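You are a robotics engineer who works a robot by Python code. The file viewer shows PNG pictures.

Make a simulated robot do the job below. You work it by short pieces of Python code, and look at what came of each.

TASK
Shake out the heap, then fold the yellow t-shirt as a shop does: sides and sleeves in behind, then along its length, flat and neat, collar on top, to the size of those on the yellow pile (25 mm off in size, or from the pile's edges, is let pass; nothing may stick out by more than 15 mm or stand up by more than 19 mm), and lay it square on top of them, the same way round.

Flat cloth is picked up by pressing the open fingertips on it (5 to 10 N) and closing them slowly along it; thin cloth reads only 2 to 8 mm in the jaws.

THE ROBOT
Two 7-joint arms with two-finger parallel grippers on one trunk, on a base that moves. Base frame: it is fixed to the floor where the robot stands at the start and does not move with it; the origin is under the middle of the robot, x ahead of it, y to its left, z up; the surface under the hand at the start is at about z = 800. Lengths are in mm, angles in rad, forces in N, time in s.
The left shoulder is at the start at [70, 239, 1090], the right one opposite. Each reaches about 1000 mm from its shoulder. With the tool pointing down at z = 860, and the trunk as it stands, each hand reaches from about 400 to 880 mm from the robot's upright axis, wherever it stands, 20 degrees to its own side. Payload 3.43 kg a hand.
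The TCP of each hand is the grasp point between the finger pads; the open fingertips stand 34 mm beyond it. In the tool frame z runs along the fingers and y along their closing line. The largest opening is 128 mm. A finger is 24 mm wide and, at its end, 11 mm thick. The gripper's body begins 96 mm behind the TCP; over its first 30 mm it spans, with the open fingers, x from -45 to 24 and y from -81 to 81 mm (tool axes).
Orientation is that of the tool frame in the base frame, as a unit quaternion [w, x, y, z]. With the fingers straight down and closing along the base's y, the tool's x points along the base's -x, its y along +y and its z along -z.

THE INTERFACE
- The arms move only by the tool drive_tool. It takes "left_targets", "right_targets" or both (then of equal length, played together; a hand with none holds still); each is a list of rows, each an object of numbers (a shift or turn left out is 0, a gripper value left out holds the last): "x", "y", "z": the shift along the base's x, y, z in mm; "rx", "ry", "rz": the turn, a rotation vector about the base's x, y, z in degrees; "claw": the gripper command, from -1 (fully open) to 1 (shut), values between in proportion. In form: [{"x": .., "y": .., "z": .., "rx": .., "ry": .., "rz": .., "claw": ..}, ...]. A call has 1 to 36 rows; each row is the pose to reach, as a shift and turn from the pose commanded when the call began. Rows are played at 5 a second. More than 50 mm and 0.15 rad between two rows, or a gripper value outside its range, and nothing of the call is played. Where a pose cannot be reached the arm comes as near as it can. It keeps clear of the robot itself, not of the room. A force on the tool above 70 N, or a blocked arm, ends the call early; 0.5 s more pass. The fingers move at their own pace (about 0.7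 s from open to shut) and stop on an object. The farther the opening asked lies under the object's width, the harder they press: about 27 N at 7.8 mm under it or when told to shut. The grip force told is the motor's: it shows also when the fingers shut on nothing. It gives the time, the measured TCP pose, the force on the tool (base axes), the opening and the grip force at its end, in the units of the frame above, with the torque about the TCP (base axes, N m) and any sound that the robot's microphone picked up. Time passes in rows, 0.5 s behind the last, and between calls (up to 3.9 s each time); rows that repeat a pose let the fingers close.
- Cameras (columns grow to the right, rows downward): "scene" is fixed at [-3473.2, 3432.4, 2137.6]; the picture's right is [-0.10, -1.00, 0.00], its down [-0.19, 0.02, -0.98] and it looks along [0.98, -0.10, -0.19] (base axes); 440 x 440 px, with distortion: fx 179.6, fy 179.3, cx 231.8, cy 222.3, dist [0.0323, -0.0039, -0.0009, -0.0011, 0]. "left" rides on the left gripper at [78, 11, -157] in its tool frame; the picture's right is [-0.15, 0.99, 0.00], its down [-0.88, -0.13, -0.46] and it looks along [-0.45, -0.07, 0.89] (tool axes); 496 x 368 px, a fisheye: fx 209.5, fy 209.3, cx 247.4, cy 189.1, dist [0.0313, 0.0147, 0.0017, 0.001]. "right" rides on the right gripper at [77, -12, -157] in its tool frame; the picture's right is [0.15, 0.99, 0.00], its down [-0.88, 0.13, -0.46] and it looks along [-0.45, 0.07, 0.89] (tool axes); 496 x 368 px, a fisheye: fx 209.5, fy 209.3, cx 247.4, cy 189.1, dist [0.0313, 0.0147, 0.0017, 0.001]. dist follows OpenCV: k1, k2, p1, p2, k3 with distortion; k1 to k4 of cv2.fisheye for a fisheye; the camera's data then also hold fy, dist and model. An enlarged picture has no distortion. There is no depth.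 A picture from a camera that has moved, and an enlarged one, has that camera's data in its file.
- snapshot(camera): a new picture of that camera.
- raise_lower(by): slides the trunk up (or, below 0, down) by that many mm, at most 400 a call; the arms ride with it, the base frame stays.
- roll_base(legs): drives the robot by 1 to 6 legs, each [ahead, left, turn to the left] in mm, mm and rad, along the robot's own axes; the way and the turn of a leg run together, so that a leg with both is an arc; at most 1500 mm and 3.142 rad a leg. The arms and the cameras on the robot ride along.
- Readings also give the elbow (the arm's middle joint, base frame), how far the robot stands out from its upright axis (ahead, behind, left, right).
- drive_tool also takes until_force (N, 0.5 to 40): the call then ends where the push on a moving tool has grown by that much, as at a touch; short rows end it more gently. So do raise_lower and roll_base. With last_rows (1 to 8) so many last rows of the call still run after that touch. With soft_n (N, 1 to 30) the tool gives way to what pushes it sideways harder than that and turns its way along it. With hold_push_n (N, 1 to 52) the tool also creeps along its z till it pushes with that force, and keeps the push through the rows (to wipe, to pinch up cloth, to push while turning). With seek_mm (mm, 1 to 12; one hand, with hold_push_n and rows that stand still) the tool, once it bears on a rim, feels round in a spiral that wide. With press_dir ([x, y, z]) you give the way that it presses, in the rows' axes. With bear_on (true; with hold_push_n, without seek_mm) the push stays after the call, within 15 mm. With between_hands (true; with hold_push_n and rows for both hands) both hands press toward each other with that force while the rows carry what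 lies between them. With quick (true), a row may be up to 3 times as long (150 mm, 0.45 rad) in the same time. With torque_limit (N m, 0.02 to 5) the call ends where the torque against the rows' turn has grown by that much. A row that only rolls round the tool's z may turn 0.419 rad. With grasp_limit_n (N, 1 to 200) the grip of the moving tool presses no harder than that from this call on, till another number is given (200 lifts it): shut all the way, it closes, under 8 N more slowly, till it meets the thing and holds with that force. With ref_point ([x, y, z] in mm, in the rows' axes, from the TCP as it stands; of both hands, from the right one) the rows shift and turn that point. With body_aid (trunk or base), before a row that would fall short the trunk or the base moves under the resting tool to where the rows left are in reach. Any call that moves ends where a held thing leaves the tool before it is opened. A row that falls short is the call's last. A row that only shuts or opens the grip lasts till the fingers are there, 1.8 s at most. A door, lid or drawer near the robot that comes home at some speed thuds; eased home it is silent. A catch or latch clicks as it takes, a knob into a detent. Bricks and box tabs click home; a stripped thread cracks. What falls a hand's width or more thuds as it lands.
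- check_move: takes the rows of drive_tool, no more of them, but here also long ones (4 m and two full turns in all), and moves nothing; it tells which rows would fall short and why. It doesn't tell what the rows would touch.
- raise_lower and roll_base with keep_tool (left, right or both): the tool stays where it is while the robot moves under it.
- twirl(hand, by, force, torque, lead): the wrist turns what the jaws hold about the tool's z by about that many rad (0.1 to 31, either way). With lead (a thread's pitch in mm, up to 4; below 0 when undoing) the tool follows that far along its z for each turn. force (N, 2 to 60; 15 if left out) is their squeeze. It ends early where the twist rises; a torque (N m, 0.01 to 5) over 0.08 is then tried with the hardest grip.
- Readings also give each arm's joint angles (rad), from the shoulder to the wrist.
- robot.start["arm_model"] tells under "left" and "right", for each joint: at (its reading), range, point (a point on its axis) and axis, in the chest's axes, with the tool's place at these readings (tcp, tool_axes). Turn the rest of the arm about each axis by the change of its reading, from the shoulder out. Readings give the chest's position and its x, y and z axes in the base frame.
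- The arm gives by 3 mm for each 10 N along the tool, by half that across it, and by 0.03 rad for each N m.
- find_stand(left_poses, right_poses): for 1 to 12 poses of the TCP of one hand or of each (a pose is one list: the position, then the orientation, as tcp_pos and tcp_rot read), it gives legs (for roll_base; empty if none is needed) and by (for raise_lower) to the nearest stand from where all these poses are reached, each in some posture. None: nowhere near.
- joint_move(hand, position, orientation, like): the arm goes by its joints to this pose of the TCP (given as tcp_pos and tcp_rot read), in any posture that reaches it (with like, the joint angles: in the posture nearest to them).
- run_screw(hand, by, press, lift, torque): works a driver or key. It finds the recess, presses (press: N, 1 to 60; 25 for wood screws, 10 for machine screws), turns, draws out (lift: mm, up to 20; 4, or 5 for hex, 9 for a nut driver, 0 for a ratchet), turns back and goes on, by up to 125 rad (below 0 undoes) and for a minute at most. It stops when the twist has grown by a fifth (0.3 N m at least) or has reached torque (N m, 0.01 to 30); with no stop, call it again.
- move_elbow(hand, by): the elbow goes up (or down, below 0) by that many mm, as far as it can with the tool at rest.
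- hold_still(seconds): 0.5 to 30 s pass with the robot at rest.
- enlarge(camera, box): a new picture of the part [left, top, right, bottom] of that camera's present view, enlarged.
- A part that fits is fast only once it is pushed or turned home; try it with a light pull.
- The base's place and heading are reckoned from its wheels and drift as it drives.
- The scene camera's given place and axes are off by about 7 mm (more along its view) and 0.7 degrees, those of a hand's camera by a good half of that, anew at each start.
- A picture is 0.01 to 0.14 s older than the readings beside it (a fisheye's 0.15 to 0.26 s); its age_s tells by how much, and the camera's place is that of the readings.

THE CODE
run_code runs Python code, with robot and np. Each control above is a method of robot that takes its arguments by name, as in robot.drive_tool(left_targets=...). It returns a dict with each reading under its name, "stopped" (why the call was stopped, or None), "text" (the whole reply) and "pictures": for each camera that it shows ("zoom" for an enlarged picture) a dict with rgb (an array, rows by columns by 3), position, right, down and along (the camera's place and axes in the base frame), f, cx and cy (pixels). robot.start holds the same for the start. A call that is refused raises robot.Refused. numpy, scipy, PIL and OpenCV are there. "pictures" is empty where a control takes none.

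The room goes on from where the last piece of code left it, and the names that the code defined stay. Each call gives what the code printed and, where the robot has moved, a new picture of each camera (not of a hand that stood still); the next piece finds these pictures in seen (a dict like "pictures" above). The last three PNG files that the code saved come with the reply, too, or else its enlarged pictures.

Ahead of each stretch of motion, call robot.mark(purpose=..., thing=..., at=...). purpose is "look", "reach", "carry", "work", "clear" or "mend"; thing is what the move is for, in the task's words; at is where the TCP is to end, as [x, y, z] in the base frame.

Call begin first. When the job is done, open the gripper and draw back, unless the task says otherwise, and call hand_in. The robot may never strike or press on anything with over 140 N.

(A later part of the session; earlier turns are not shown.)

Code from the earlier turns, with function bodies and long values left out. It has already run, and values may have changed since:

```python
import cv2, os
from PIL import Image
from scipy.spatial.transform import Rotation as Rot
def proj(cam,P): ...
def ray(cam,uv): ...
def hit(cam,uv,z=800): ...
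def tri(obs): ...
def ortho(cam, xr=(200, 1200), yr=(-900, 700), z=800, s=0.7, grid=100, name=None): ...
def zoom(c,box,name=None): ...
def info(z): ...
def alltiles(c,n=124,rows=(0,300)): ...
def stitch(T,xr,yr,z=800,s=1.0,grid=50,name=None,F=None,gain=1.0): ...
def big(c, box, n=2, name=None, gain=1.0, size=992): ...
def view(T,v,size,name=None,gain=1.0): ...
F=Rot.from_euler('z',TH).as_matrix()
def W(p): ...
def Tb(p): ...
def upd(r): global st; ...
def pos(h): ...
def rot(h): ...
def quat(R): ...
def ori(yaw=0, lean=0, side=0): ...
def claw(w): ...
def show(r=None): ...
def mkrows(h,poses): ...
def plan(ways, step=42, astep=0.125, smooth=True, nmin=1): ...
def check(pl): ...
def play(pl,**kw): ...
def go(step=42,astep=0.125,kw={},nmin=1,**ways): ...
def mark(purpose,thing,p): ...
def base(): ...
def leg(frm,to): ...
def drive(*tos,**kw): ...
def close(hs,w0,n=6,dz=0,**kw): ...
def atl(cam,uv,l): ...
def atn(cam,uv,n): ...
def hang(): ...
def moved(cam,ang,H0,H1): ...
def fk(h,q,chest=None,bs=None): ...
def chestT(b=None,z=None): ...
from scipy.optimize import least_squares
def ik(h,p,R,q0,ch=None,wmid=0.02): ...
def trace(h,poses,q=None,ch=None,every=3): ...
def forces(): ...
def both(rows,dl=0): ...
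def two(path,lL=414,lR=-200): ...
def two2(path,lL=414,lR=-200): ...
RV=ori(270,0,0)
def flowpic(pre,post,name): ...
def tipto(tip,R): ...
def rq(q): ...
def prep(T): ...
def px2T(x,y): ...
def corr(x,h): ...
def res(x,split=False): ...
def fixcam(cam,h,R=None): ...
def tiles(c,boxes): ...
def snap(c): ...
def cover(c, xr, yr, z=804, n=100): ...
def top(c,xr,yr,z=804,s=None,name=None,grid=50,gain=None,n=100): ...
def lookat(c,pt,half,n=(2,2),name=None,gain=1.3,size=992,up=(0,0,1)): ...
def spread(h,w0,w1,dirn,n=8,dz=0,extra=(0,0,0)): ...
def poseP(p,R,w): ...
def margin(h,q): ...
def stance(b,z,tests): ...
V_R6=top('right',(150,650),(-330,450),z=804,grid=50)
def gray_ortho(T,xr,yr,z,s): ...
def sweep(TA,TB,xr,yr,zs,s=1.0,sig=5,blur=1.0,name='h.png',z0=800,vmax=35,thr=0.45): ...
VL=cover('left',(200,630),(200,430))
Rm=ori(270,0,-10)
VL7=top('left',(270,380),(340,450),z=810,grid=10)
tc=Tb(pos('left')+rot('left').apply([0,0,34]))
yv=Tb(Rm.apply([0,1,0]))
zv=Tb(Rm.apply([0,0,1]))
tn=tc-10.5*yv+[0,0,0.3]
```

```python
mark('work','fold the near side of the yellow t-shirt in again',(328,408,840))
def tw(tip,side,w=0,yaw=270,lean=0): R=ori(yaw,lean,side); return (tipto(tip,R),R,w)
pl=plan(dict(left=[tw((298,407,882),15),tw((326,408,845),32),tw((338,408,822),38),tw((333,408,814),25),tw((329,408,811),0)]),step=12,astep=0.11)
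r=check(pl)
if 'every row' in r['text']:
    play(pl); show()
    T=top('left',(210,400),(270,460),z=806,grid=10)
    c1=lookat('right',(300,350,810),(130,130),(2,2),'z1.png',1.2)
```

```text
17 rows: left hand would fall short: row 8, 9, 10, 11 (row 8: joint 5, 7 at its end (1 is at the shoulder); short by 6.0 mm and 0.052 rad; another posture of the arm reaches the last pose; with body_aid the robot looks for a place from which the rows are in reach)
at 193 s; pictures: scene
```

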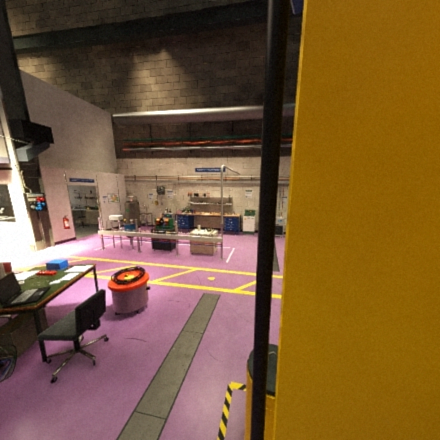

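```python
tests=[('left',)+tw((338,408,822),35)[:2],('left',)+tw((262,404,918),0)[:2],('left',)+tw((329,408,811),0)[:2]]
for z in (1439,1300,1240,1180): stance(base(),z,tests)
upd(robot.raise_lower(by=-190,keep_tool='both')); show()
pl=plan(dict(left=[tw((298,407,882),15),tw((326,408,845),28),tw((338,408,822),33),tw((333,408,814),22),tw((329,408,811),0)]),step=12,astep=0.11)
r=check(pl)
if 'every row' in r['text']:
    play(pl); show()
    T=top('left',(210,400),(270,460),z=806,grid=10)
    c1=lookat('right',(300,350,810),(130,130),(2,2),'z1.png',1.2)
```

```text
[-2.02424461e+02  1.64913152e+02  5.50000000e-03] 1439 [(6, 0.0, 5), (0, 0.35, 7), (0, 0.54, 7)]
[-2.02424461e+02  1.64913152e+02  5.50000000e-03] 1300 [(0, 0.0, 5), (0, 0.15, 7), (0, 0.39, 7)]
[-2.02424461e+02  1.64913152e+02  5.50000000e-03] 1240 [(0, 0.07, 5), (0, 0.09, 7), (0, 0.32, 7)]
[-2.02424461e+02  1.64913152e+02  5.50000000e-03] 1180 [(0, 0.1, 4), (0, 0.1, 7), (0, 0.26, 7)]
t 196.0 stopped None base [-148.0, 215.1, -0.279] chest [-145.3, 212.1, 1250.6]
  left T [261.9 404.  951.8] F [-0.2, -0.4, 0.3] w 2.3 g 12.8 q [0.845, 0.768, -0.822, 2.253, -1.869, 2.014, 2.793] elb [ 122.  684. 1052.]
  right T [379.2 -81.9 945.2] F [0.3, -0.3, 0.3] w 40.0 g 0.1 q [1.414, 0.801, -1.536, 1.873, -1.709, 1.532, -2.063] elb [ 186. -360. 1202.]
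17 rows: every row is in reach
t 200.0 stopped None base [-148.0, 215.1, -0.279] chest [-145.2, 211.9, 1250.4]
  left T [328.5 407.9 844.3] F [-0.2, 0.2, 0.7] w 2.3 g 12.7 q [0.805, 0.738, -0.986, 1.953, -2.08, 1.772, 2.566] elb [ 118.  671. 1031.]
  right T [379.  -81.9 944.4] F [0.2, -0.2, -0.1] w 40.0 g 0.0 q [1.414, 0.801, -1.536, 1.873, -1.709, 1.532, -2.063] elb [ 186. -360. 1201.]
at 200 s; pictures: scene, left, l.png, z1.png
```

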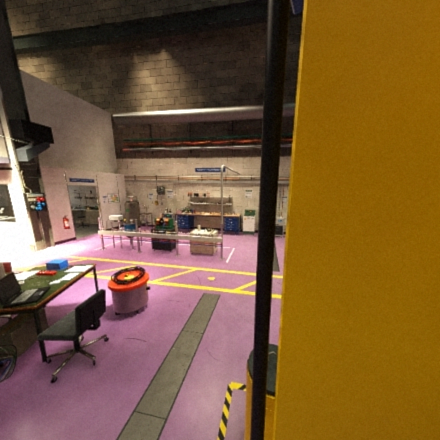

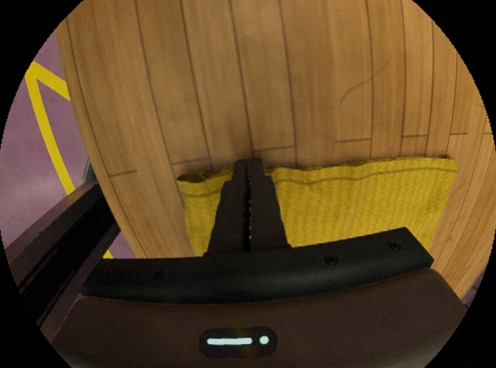

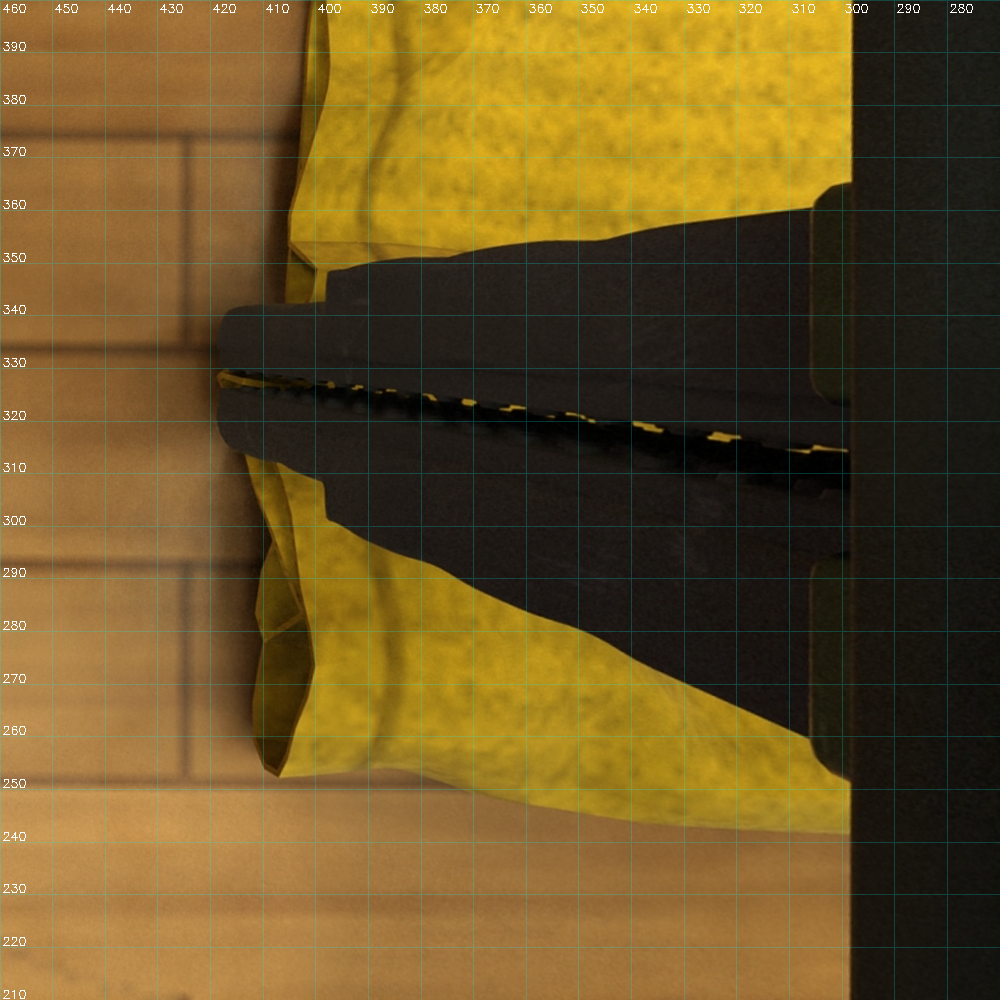

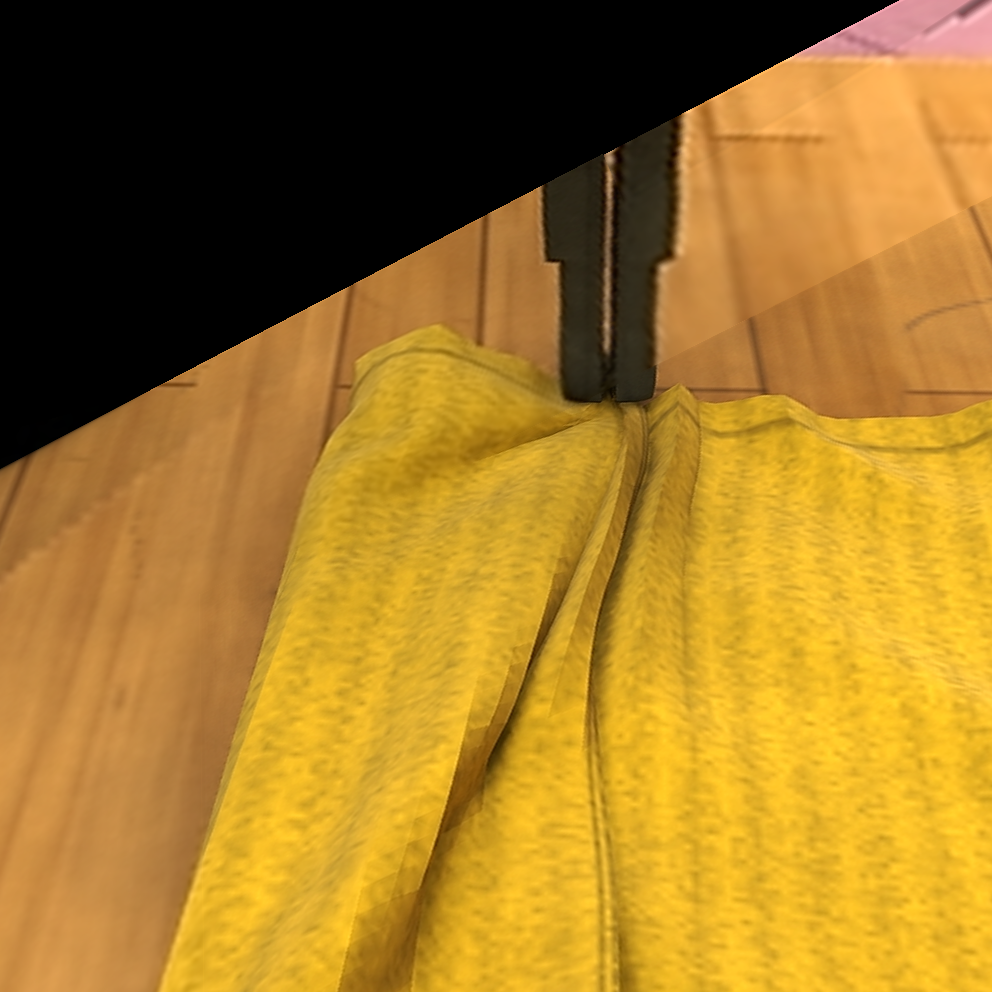

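```python
mark('clear','near hem corner of the yellow t-shirt',(400,330,1000))
go(left=[tw((330,407,808),0)],nmin=2)
upd(robot.drive_tool(left_targets=spread('left',3,18,(1,0,0),2,dz=1)))
go(left=[((338,407,875),RV,24),((420,350,1010),RV,40)],step=28); show()
V_R8=top('right',(180,620),(-300,450),z=805,grid=50); V_L8=top('left',(180,480),(100,460),z=805,grid=20)
Z,Q=sweep(V_L8,V_R8,(200,460),(100,430),np.arange(798,836,1.0),s=0.9,blur=1.5,sig=6)
```

```text
t 204.2 stopped None base [-148.0, 215.1, -0.279] chest [-144.8, 211.6, 1249.5]
  left T [ 420.5  350.  1010.3] F [-0.4, 0.1, 0.0] w 40.5 g 0.1 q [1.356, 0.607, -1.251, 1.721, -1.723, 1.791, 2.637] elb [ 227.  623. 1181.]
  right T [379.1 -82.  944.5] F [0.5, -0.2, 0.3] w 40.0 g 0.1 q [1.415, 0.801, -1.534, 1.874, -1.707, 1.534, -2.061] elb [ 185. -361. 1201.]
at 204 s; pictures: scene, left, r.png, l.png, h.png
```

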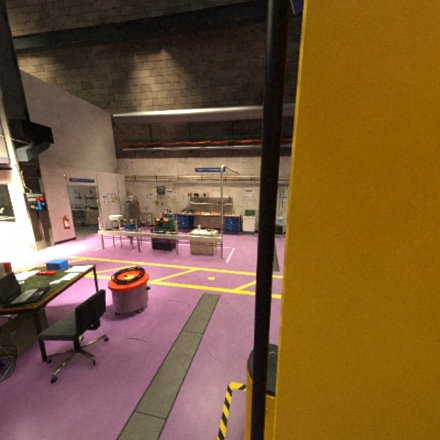

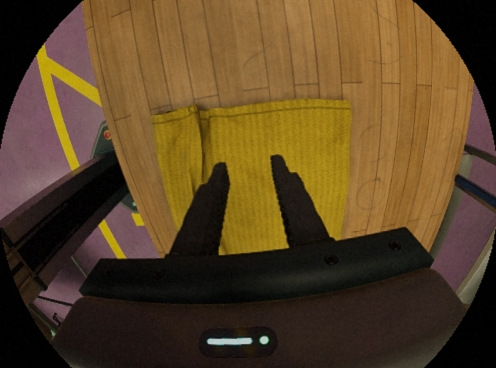

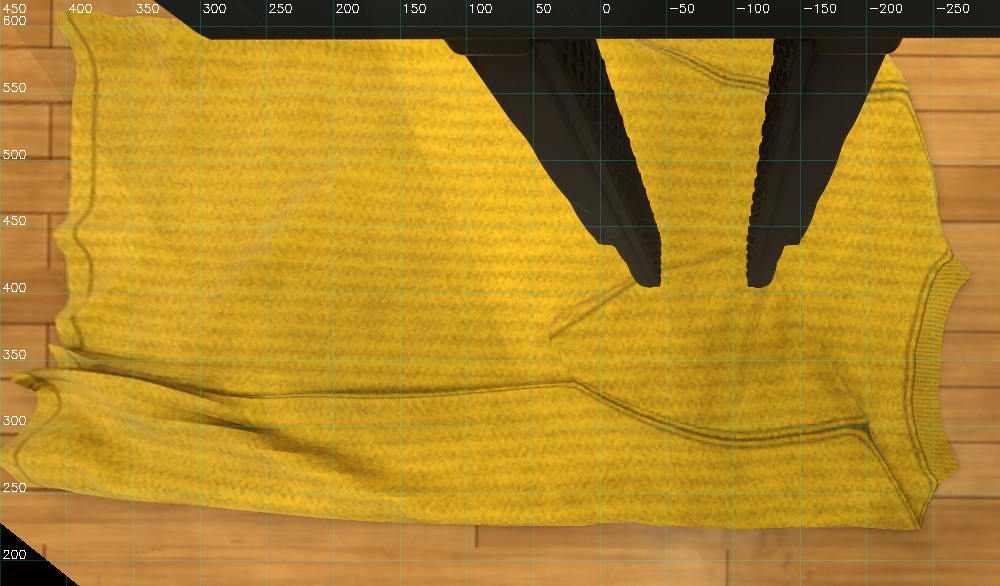

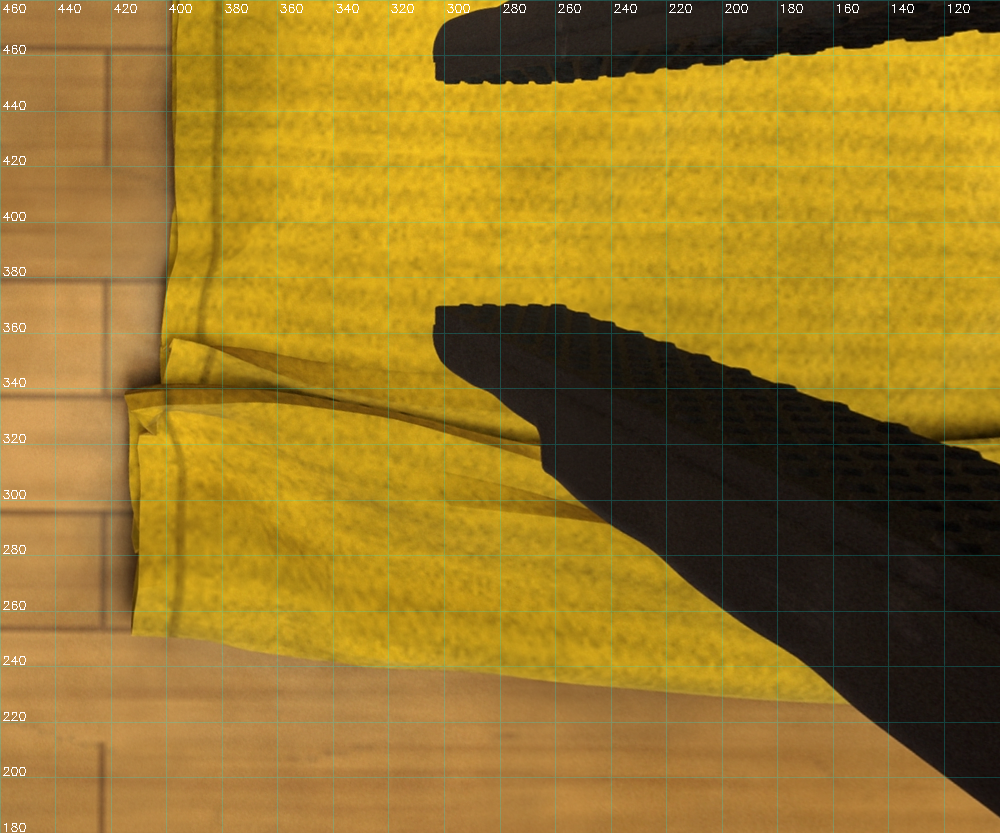

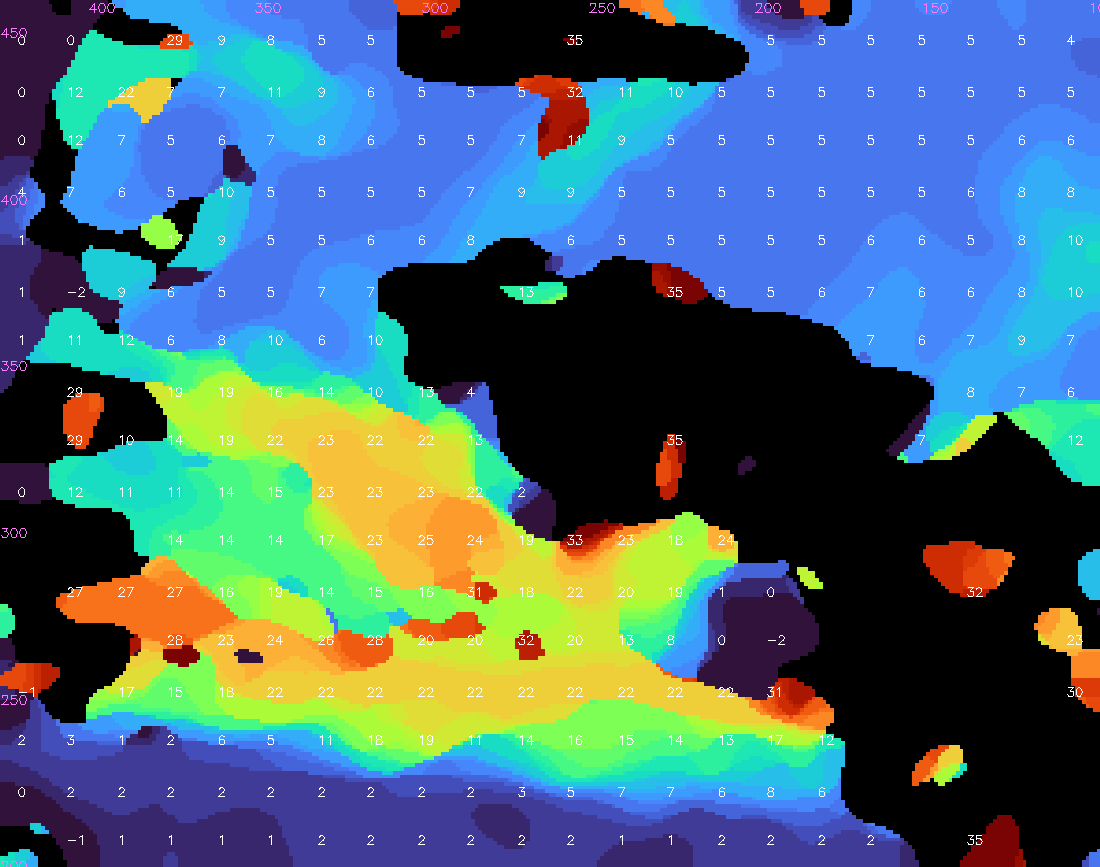

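```python
tests=[('right',(715,-135,836),RV),('right',)+tw((268,-118,820),35)[:2],('right',)+tw((495,-125,1020),15)[:2],('left',(605,388,836),RV),('left',)+tw((420,395,815),40)[:2]]
for b,z in (((-70,130,0),1300),((-70,130,0),1250),((-50,130,0),1330),((-70,180,0),1250)): stance(b,z,tests)
mark('reach','far sleeve and hem corner of the yellow t-shirt',(700,-135,930))
drive((-65,150,0))
pl=plan(dict(left=[((590,385,940),RV,30)],right=[((660,-150,960),RV,34)]),step=35); r=check(pl)
if 'every row' in r['text']:
    play(pl); show()
    V_R9=top('right',(200,820),(-320,150),z=803,grid=25); V_L9=top('left',(440,680),(220,460),z=803,grid=20)
```

```text
(-70, 130, 0) 1300 [(0, 0.57, 4), (24, 0.0, 2), (0, 0.35, 4), (0, 0.68, 7), (7, 0.0, 5)]
(-70, 130, 0) 1250 [(0, 0.68, 6), (63, 0.0, 4), (0, 0.35, 4), (0, 0.64, 7), (5, 0.0, 5)]
(-50, 130, 0) 1330 [(0, 0.67, 4), (5, 0.0, 2), (0, 0.3, 4), (0, 0.66, 7), (7, 0.0, 5)]
(-70, 180, 0) 1250 [(0, 0.68, 4), (51, 0.0, 4), (0, 0.37, 4), (0, 0.57, 7), (6, 0.0, 5)]
 base T [-6.37810e+01  1.48987e+02 -7.00000e-03]
14 rows: every row is in reach
t 210.0 stopped None base [-19.4, 160.9, -0.291] chest [-16.9, 159.5, 1249.5]
  left T [590.  385.  939.9] F [-0.2, -0.4, 0.5] w 31.5 g 0.1 q [1.269, 0.663, -1.281, 1.599, -1.815, 1.672, 2.464] elb [ 349.  625. 1152.]
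  right T [ 660.4 -149.7  959.6] F [0.3, 0.0, 0.3] w 34.0 g 0.0 q [1.428, 0.63, -1.443, 1.267, -1.7, 1.578, -0.946] elb [ 363. -319. 1202.]
at 210 s; pictures: scene, right, left, r.png, l.png
```

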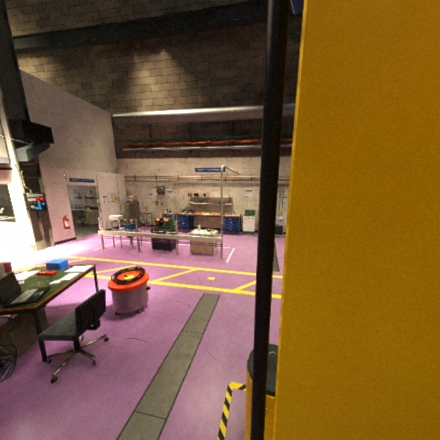

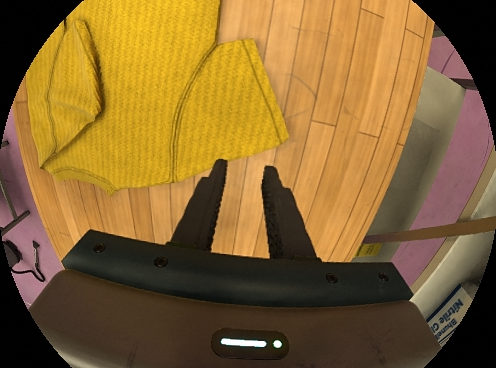

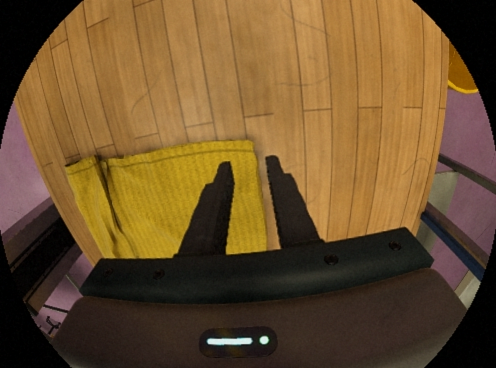

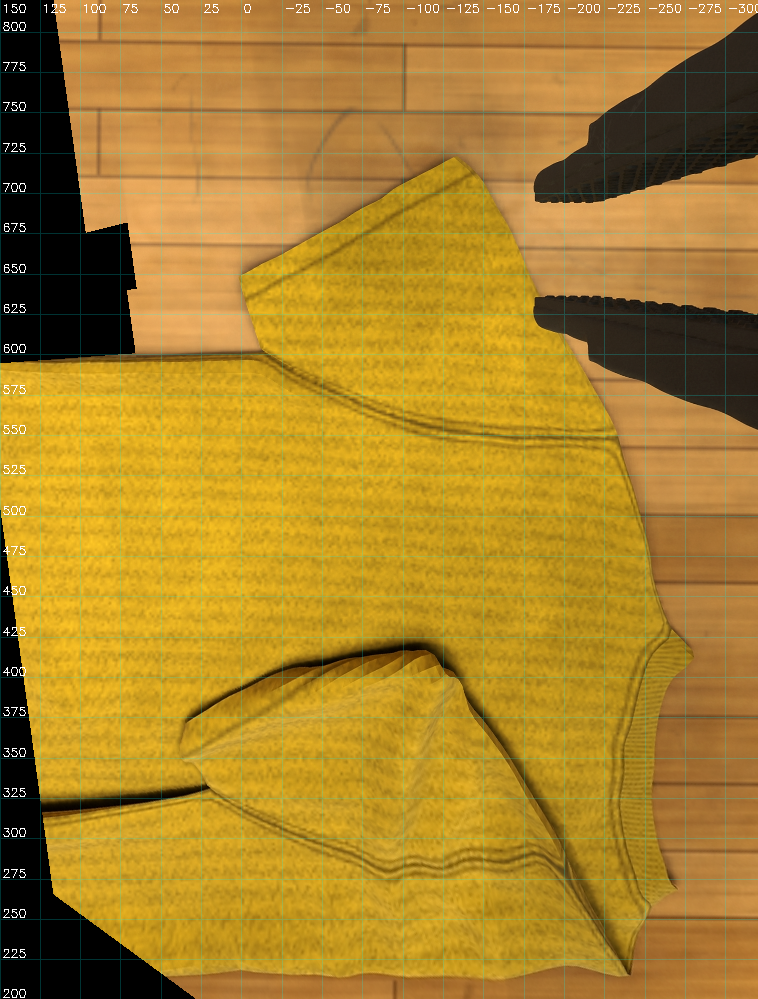

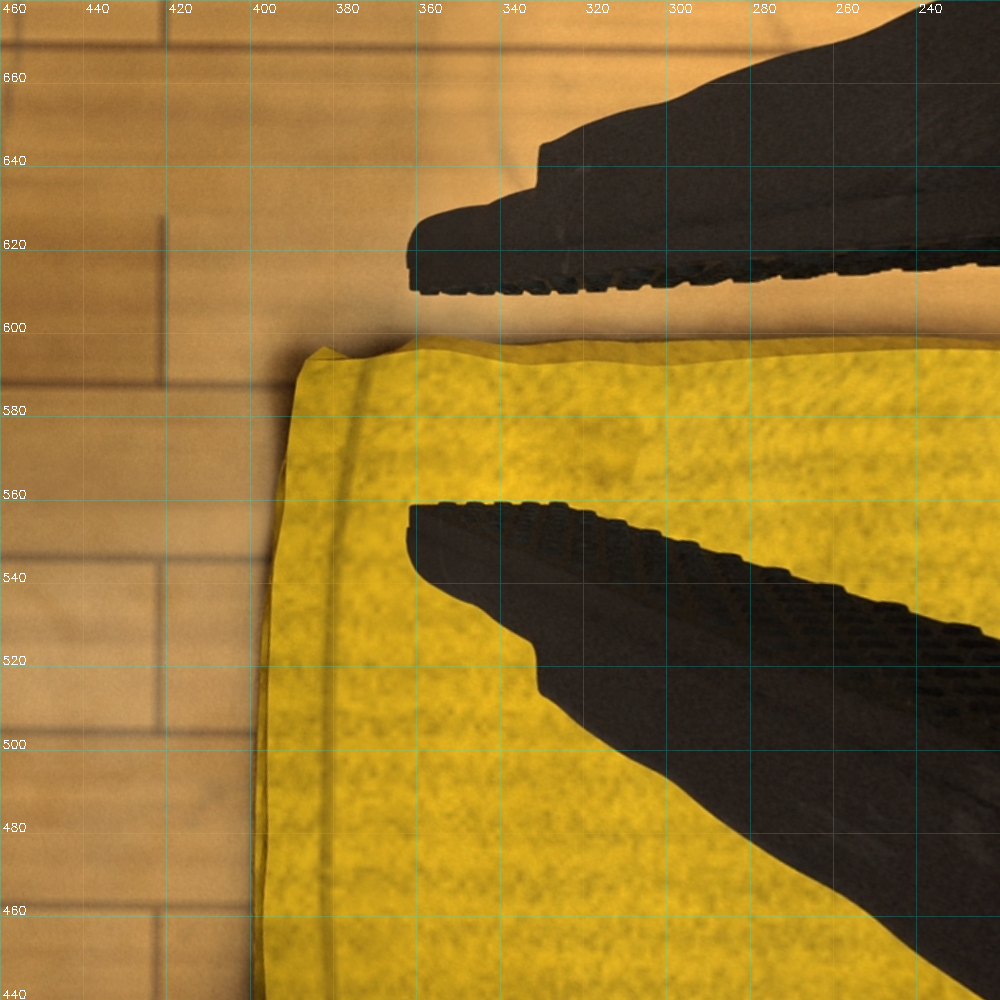

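```python
def shiftT(T,dn,dl,da=0,ctr=(0,0)):
    R=Rot.from_euler('z',da).as_matrix();c=W((ctr[0],ctr[1],0));o=[]
    for t in T:
        t=dict(t);t['position']=R@(t['position']-c)+c+W((dn,dl,0))
        for k in('right','down','along'):t[k]=R@t[k]
        o.append(t)
    return o
def register(TA,TB,xr,yr,s=1.2,rot_ok=True,verbose=True):
    # shift TB onto TA by the table's grain
    PPs=[]
    for T in (TA,TB):
        im=stitch(T,xr,yr,800,s,0,None,F).astype(np.float32);r,g,b=im[...,0]+1,im[...,1],im[...,2]
        m=((b/r>0.22)&(b/r<0.6)&(g/r>0.55)&(g/r<0.78)&(r>70)).astype(np.uint8)
        m=cv2.erode(cv2.morphologyEx(m,cv2.MORPH_CLOSE,np.ones((7,7))),np.ones((45,45)))
        gr=np.log(im.mean(2)+5);PPs.append(((cv2.GaussianBlur(gr,(0,0),1.2)-cv2.GaussianBlur(gr,(0,0),6)).astype(np.float32),m))
    m=PPs[0][1]&PPs[1][1];m[:45]=0;m[-45:]=0;m[:,:45]=0;m[:,-45:]=0
    c=cv2.goodFeaturesToTrack(PPs[0][0],80,0.05,20,mask=m,blockSize=9);A=[];B=[]
    for x,y in ([] if c is None else c[:,0].astype(int)):
        mm=cv2.matchTemplate(PPs[1][0][y-42:y+43,x-42:x+43],PPs[0][0][y-18:y+19,x-18:x+19],cv2.TM_CCOEFF_NORMED);_,mx,_,lc=cv2.minMaxLoc(mm)
        m2=mm.copy();m2[max(0,lc[1]-5):lc[1]+6,max(0,lc[0]-5):lc[0]+6]=0
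        if mx>0.7 and mx-m2.max()>0.06:
            A.append((xr[1]-y/s,yr[1]-x/s));B.append((xr[1]-(y+lc[1]-24)/s,yr[1]-(x+lc[0]-24)/s))
    A=np.array(A);B=np.array(B)
    if len(A)<2: print('too few',len(A)); return TB,None
    c0=B.mean(0)
    def f(x): d=B-c0; return np.concatenate([(B+x[:2]+x[2]*np.stack([-d[:,1],d[:,0]],1)-A).ravel(),[x[2]/(0.01 if rot_ok else 1e-5)]])
    x=least_squares(f,[0,0,0],loss='soft_l1').x
    if verbose: print('reg',len(A),x.round(4),c0.round(),np.median(abs(f(x))).round(2))
    return shiftT(TB,x[0],x[1],x[2],c0),(x,c0)
B,_=register(V_R9,V_R8,(140,820),(-450,200))
Z,Q=sweep(V_R9,B,(200,480),(-290,130),np.arange(798,836,1.0),s=0.9,blur=1.3,sig=5)
```

```text
reg 5 [ 0.9956  0.4933 -0.0018] [ 359. -257.] 0.18
at 210 s; pictures: h.png
```

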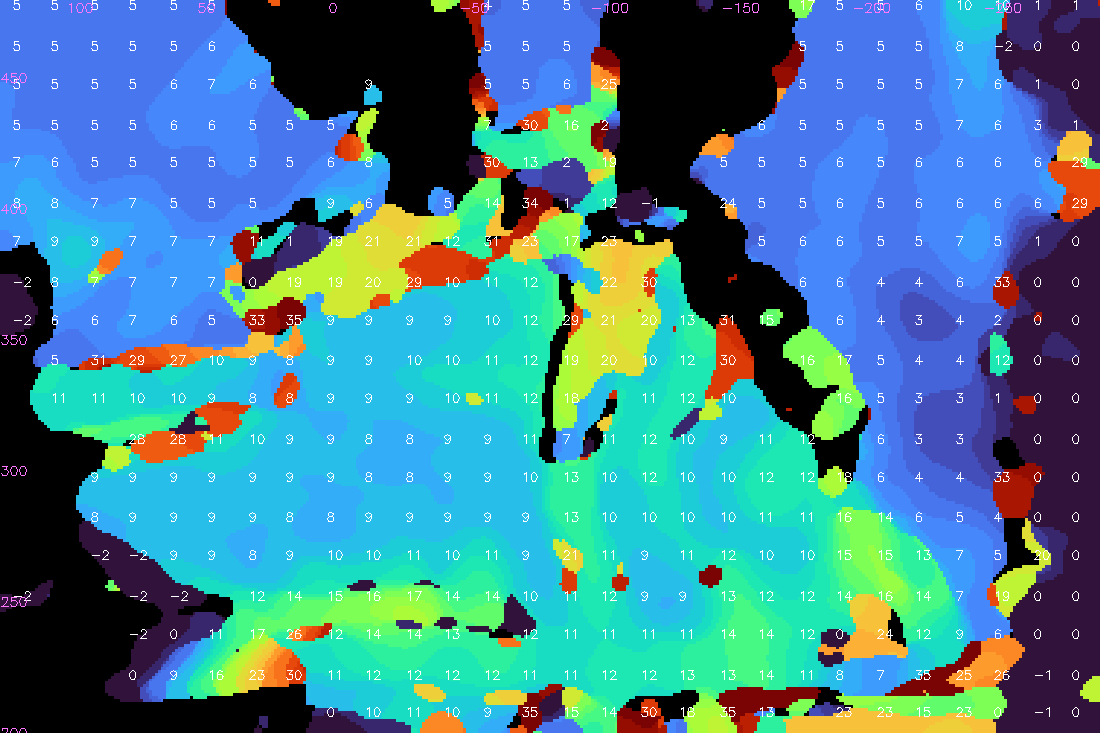

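```python
Rs=ori(270,0,-5)
pl=plan(dict(left=[tw((591,378,850),-5,27),tw((591,378,816),-5,27)],right=[tw((712,-132,850),-5,26),tw((714,-130,816),-5,26)]),step=25); r=check(pl); play(pl)
go(right=[tw((714,-130,795),-5,26)],step=4,kw=dict(until_force=5))
go(left=[tw((591,378,795),-5,27)],step=4,kw=dict(until_force=5)); show()
def tip(h): return Tb(pos(h)+rot(h).apply([0,0,34]))
print(tip('left'),tip('right'))
c1=lookat('right',(712,-130,803),(40,40),(1,1),'z1.png',1.2,up=(1,0,0))
c2=lookat('left',(590,378,803),(40,40),(1,1),'z2.png',1.5,up=(1,0,0))
```

```text
7 rows: every row is in reach
STOPPED stopped in row 7 (right hand): the force on the tool changed by as much as was asked; the commanded pose now lies on the row's line, as far along as the tool got
STOPPED stopped in row 7 (left hand): the force on the tool changed by as much as was asked; the commanded pose now lies on the row's line, as far along as the tool got
t 216.8 stopped stopped in row 7 (left hand): the force on the tool changed by as much as was asked; the commanded pose now lies on the row's line, as far along as the tool got base [-19.4, 160.9, -0.291] chest [-17.0, 159.8, 1249.4]
  left T [594.5 378.9 836.3] F [-0.9, 0.4, 1.6] w 28.3 g 0.1 q [1.152, 0.581, -1.326, 1.395, -1.852, 1.573, 2.356] elb [ 351.  595. 1104.]
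  right T [ 715.9 -130.6  835.6] F [-0.9, -0.1, 2.1] w 25.8 g 0.0 q [1.311, 0.312, -1.475, 0.6, -1.702, 1.452, -1.285] elb [ 406. -194. 1145.]
[591.46429261 378.73996406 802.43187503] [ 713.06847115 -130.57290584  801.72118253]
at 217 s; pictures: scene, right, left, z1.png, z2.png
```

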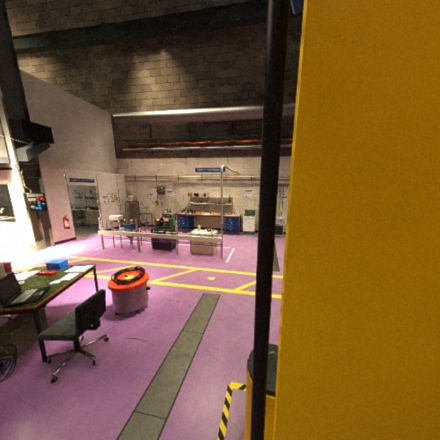

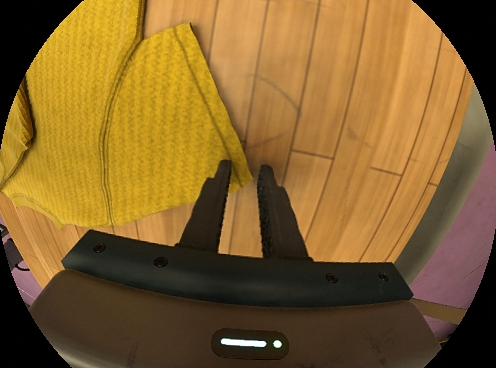

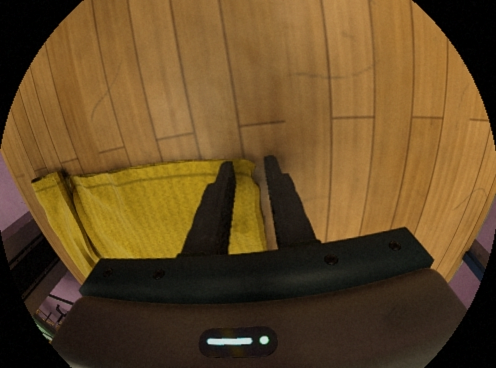

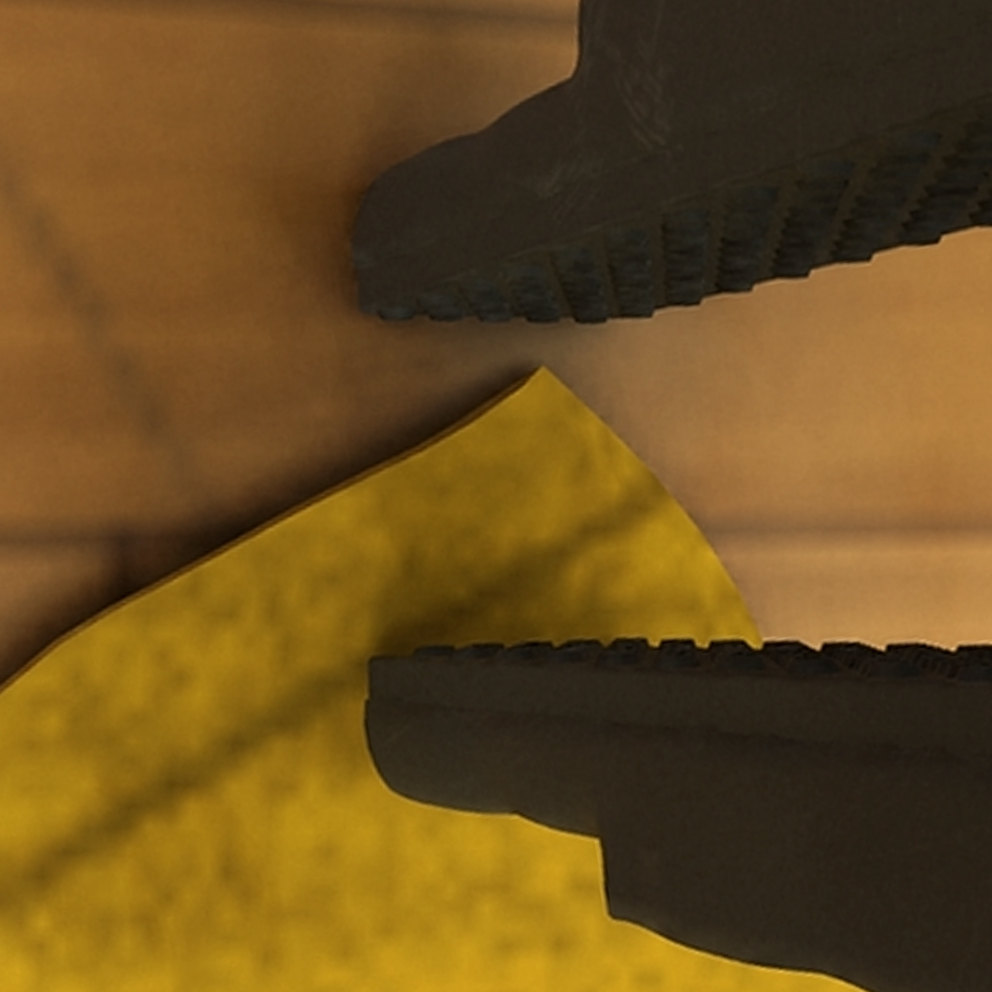

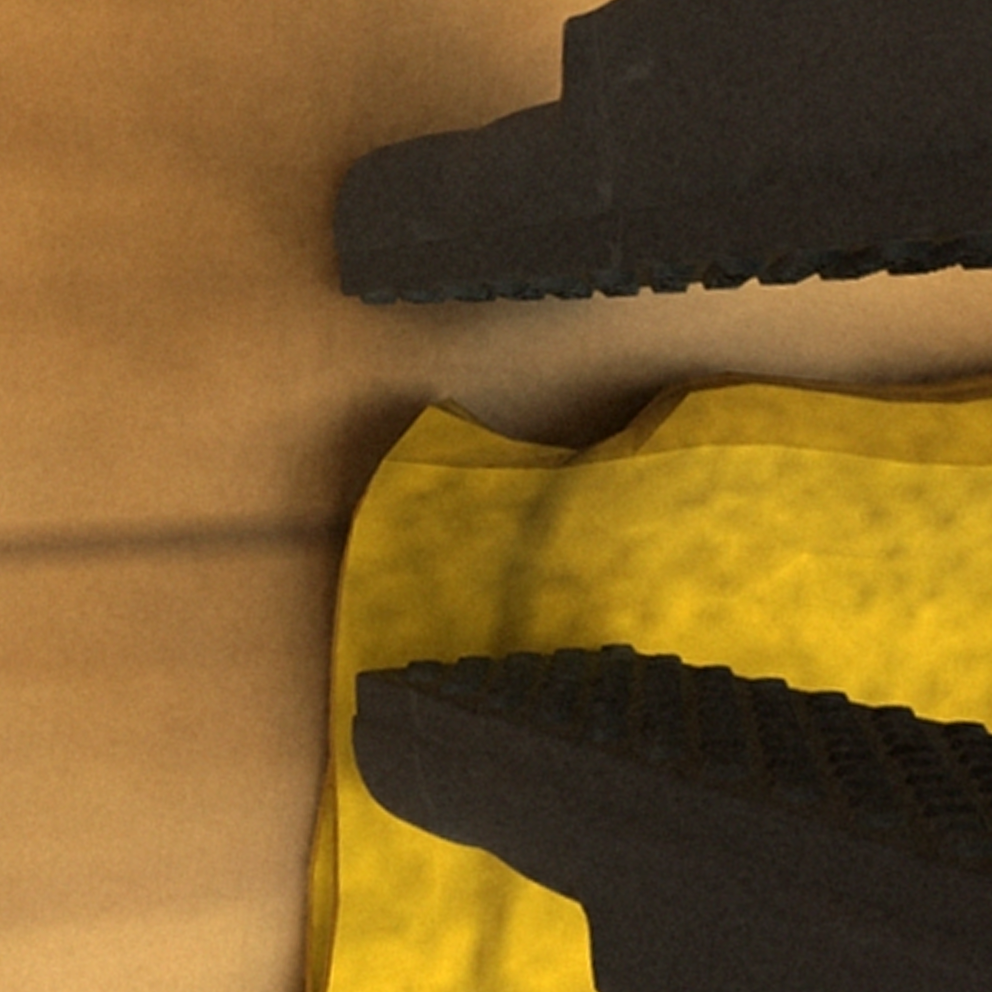

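```python
def sweepclose(h,w0,ws,dz=-0.5):
    R=rot(h);yv=Tb(R.apply([0,1,0]));zv=Tb(R.apply([0,0,1]));tn=tip(h)-w0/2*yv+[0,0,dz]
    return [poseP(tn+max(w,4)/2*yv-34*zv,R,w) for w in ws]
ws=(22,17,12,7,0,0,0)
play(dict(left=sweepclose('left',28.3,ws),right=sweepclose('right',25.8,ws)),grasp_limit_n=8); show()
c1=lookat('right',(702,-130,803),(50,50),(1,1),'z1.png',1.2,up=(1,0,0))
c2=lookat('left',(580,378,803),(50,50),(1,1),'z2.png',1.5,up=(1,0,0))
```

```text
t 218.9 stopped None base [-19.4, 160.9, -0.291] chest [-16.6, 159.7, 1249.5]
  left T [581.7 378.3 837.3] F [-0.1, 0.1, 0.8] w 3.0 g 8.7 q [1.141, 0.606, -1.326, 1.459, -1.859, 1.574, 2.395] elb [ 345.  604. 1103.]
  right T [ 704.9 -130.9  836.2] F [0.5, 0.4, 1.1] w 2.8 g 9.0 q [1.302, 0.372, -1.478, 0.733, -1.709, 1.452, -1.213] elb [ 399. -218. 1144.]
at 219 s; pictures: scene, right, left, z1.png, z2.png
```

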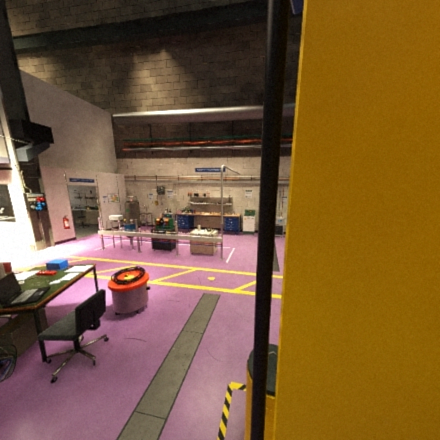

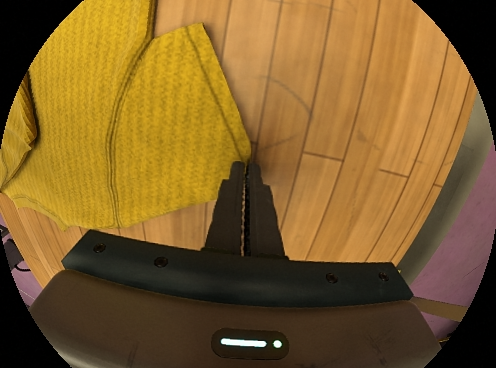

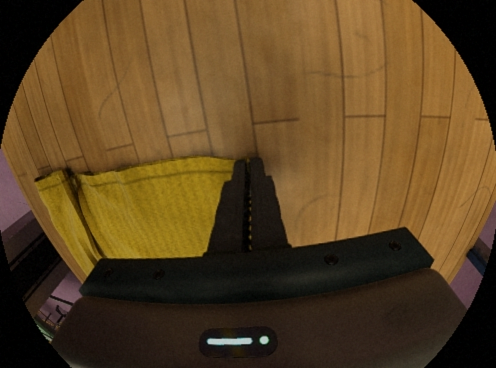

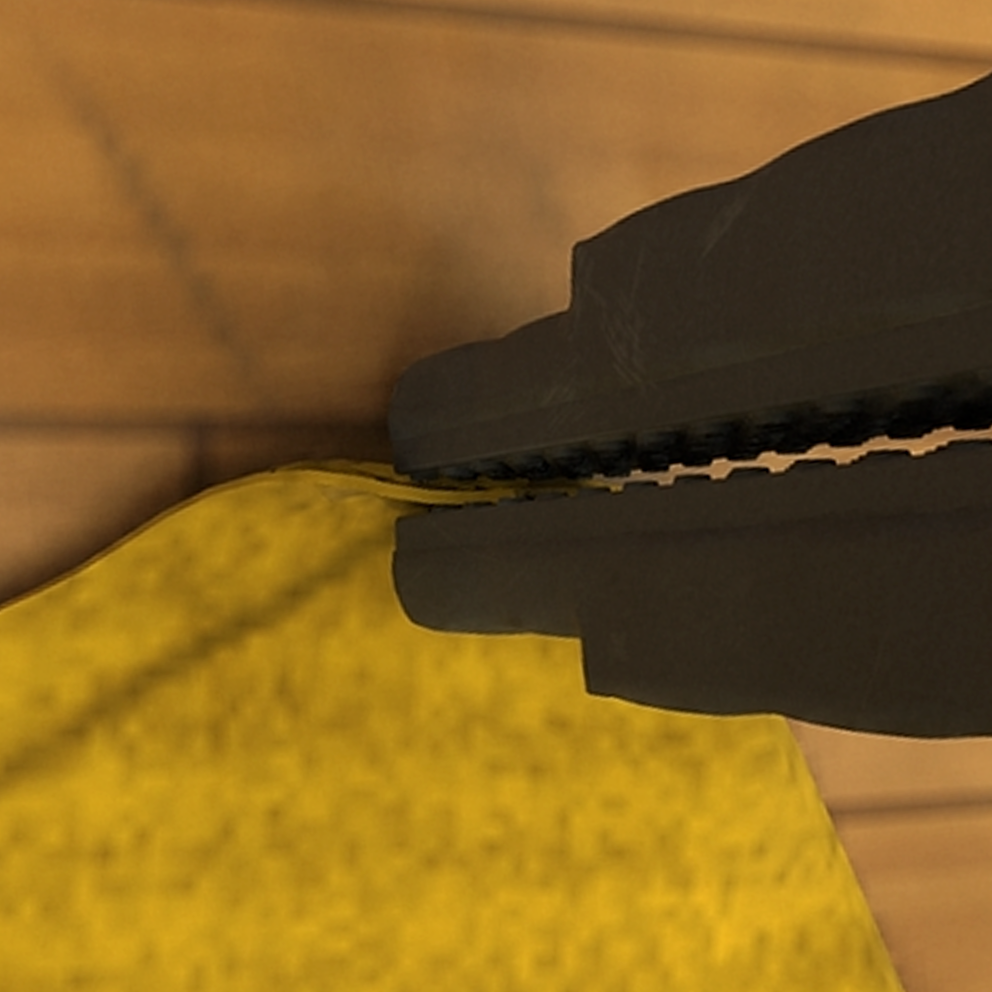

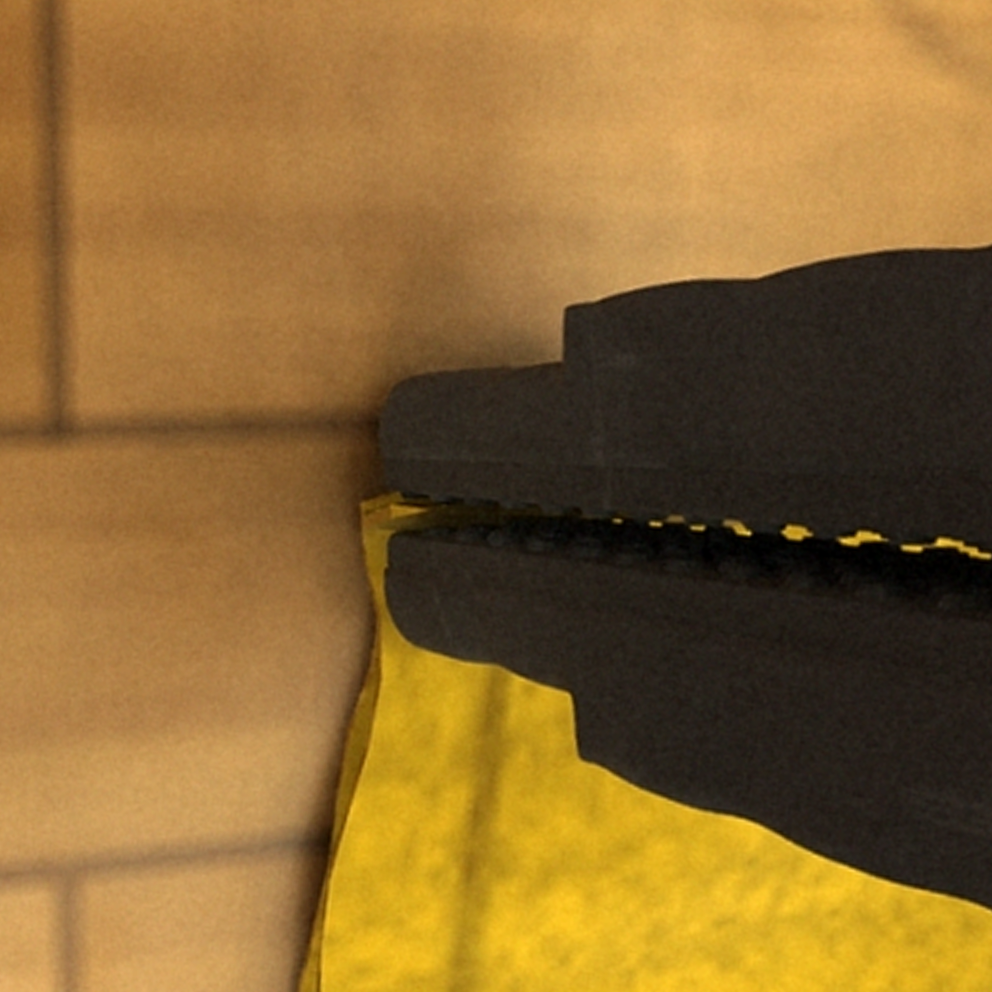

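```python
mark('work','fold the far side and sleeve of the yellow t-shirt in',(290,-117,850))
def arc(f,L0,L1,th,p=1.5):
    t=np.radians(th);k=1/(abs(np.cos(t))**p+np.sin(t)**p)**(1/p);L=L0+(L1-L0)*th/180
    return f+L*k*np.cos(t),L*k*np.sin(t)
def fr(th,side): n,h=arc(498,204,191,th); return tw((n,-131+14*th/180,803+h+16*th/180),side)
def fl(th,side): n,h=arc(516,63,50,th); return tw((n,379+4*th/180,803+h+10*th/180),side)
ph1=dict(left=[fl(15,-5),fl(35,-5),fl(60,0),fl(85,5)],right=[fr(12,-5),fr(30,-5),fr(50,0),fr(71,5)])
pl=plan(ph1,step=22); r=check(pl)
if 'every row' in r['text']:
    play(pl); b=base(); drive((b[0]-120,b[1],b[2]),keep_tool='left'); show(); print(tip('left'),tip('right'))
    ph3=dict(left=[fl(110,15),fl(135,28),fl(160,38),fl(176,42)],right=[fr(130,15),fr(150,28),fr(168,38),fr(178,42)])
    pl=plan(ph3,step=20); r=check(pl)
```

```text
13 rows: every row is in reach
 base T [-1.85661e+02  1.48561e+02 -6.00000e-03]
t 226.1 stopped None base [-136.5, 194.7, -0.29] chest [-130.0, 192.2, 1249.4]
  left T [521.1 378.1 896.1] F [-0.3, 0.1, 0.4] w 3.0 g 8.6 q [1.216, 0.593, -1.281, 1.443, -1.939, 1.559, 2.374] elb [ 241.  599. 1129.]
  right T [ 438.2 -127.3 1018.2] F [0.2, -0.2, 0.3] w 2.8 g 8.7 q [1.463, 0.82, -1.396, 1.806, -1.691, 1.627, -0.606] elb [ 196. -385. 1221.]
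[523.91795615 378.26753101 862.21481724] [ 441.05026353 -127.20443895  984.31568051]
13 rows: right hand would fall short: row 12, 13 (row 12: joint 4, 5 at its end (1 is at the shoulder); short by 18.0 mm and 0.035 rad; another posture of the arm reaches the last pose; with body_aid the robot looks for a place from which the rows are in reach)
at 226 s; pictures: scene, right, left
```

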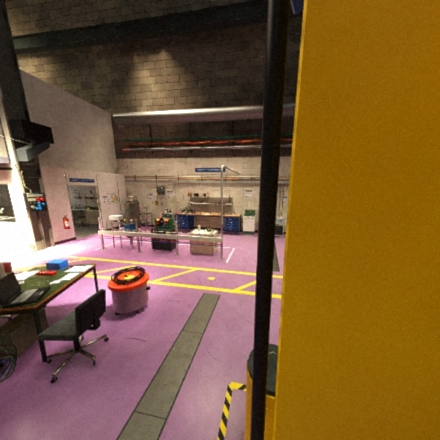

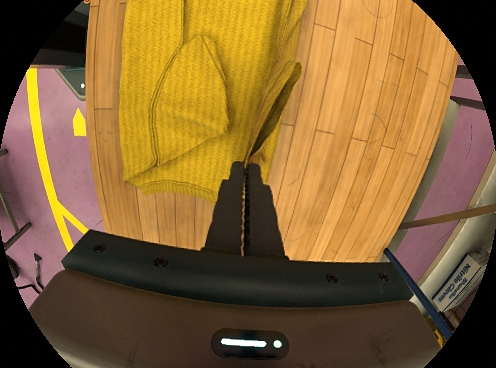

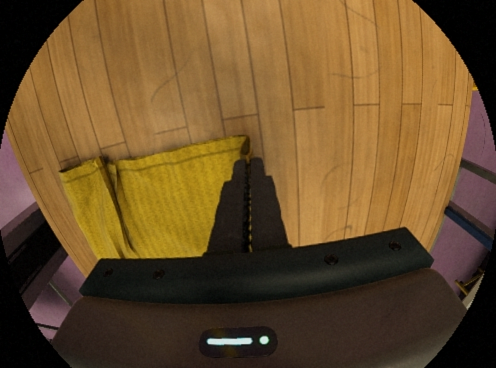

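```python
def fr(th,side): n,h=arc(498,204,191,th,1.7); return tw((n,-131+14*th/180,803+h+18*th/180),side)
ph3=dict(left=[fl(110,15),fl(135,28),fl(160,38),fl(174,42)],right=[fr(128,12),fr(148,22),fr(166,28),fr(177,30)])
pl=plan(ph3,step=18); r=check(pl)
if 'every row' in r['text']:
    play(pl); show(); print(tip('left'),tip('right'))
    V_R10=top('right',(180,620),(-300,200),z=810,grid=25); V_L10=top('left',(200,600),(220,460),z=808,grid=20)
```

```text
14 rows: every row is in reach
t 230.1 stopped None base [-136.5, 194.7, -0.29] chest [-132.4, 193.0, 1249.6]
  left T [443.3 382.9 843.6] F [0.3, -0.1, 0.5] w 3.0 g 7.8 q [0.808, 0.829, -1.257, 2.059, -2.833, 1.286, 2.84] elb [ 121.  680. 1041.]
  right T [ 289.4 -116.9  860.7] F [0.8, -0.8, 0.8] w 2.8 g 8.6 q [1.018, 1.026, -1.593, 2.428, -2.662, 1.41, -0.072] elb [  93. -443. 1118.]
[466.18182941 382.88575986 818.41406378] [ 306.45509424 -116.84354513  831.26700438]
at 230 s; pictures: scene, right, left, r.png, l.png
```

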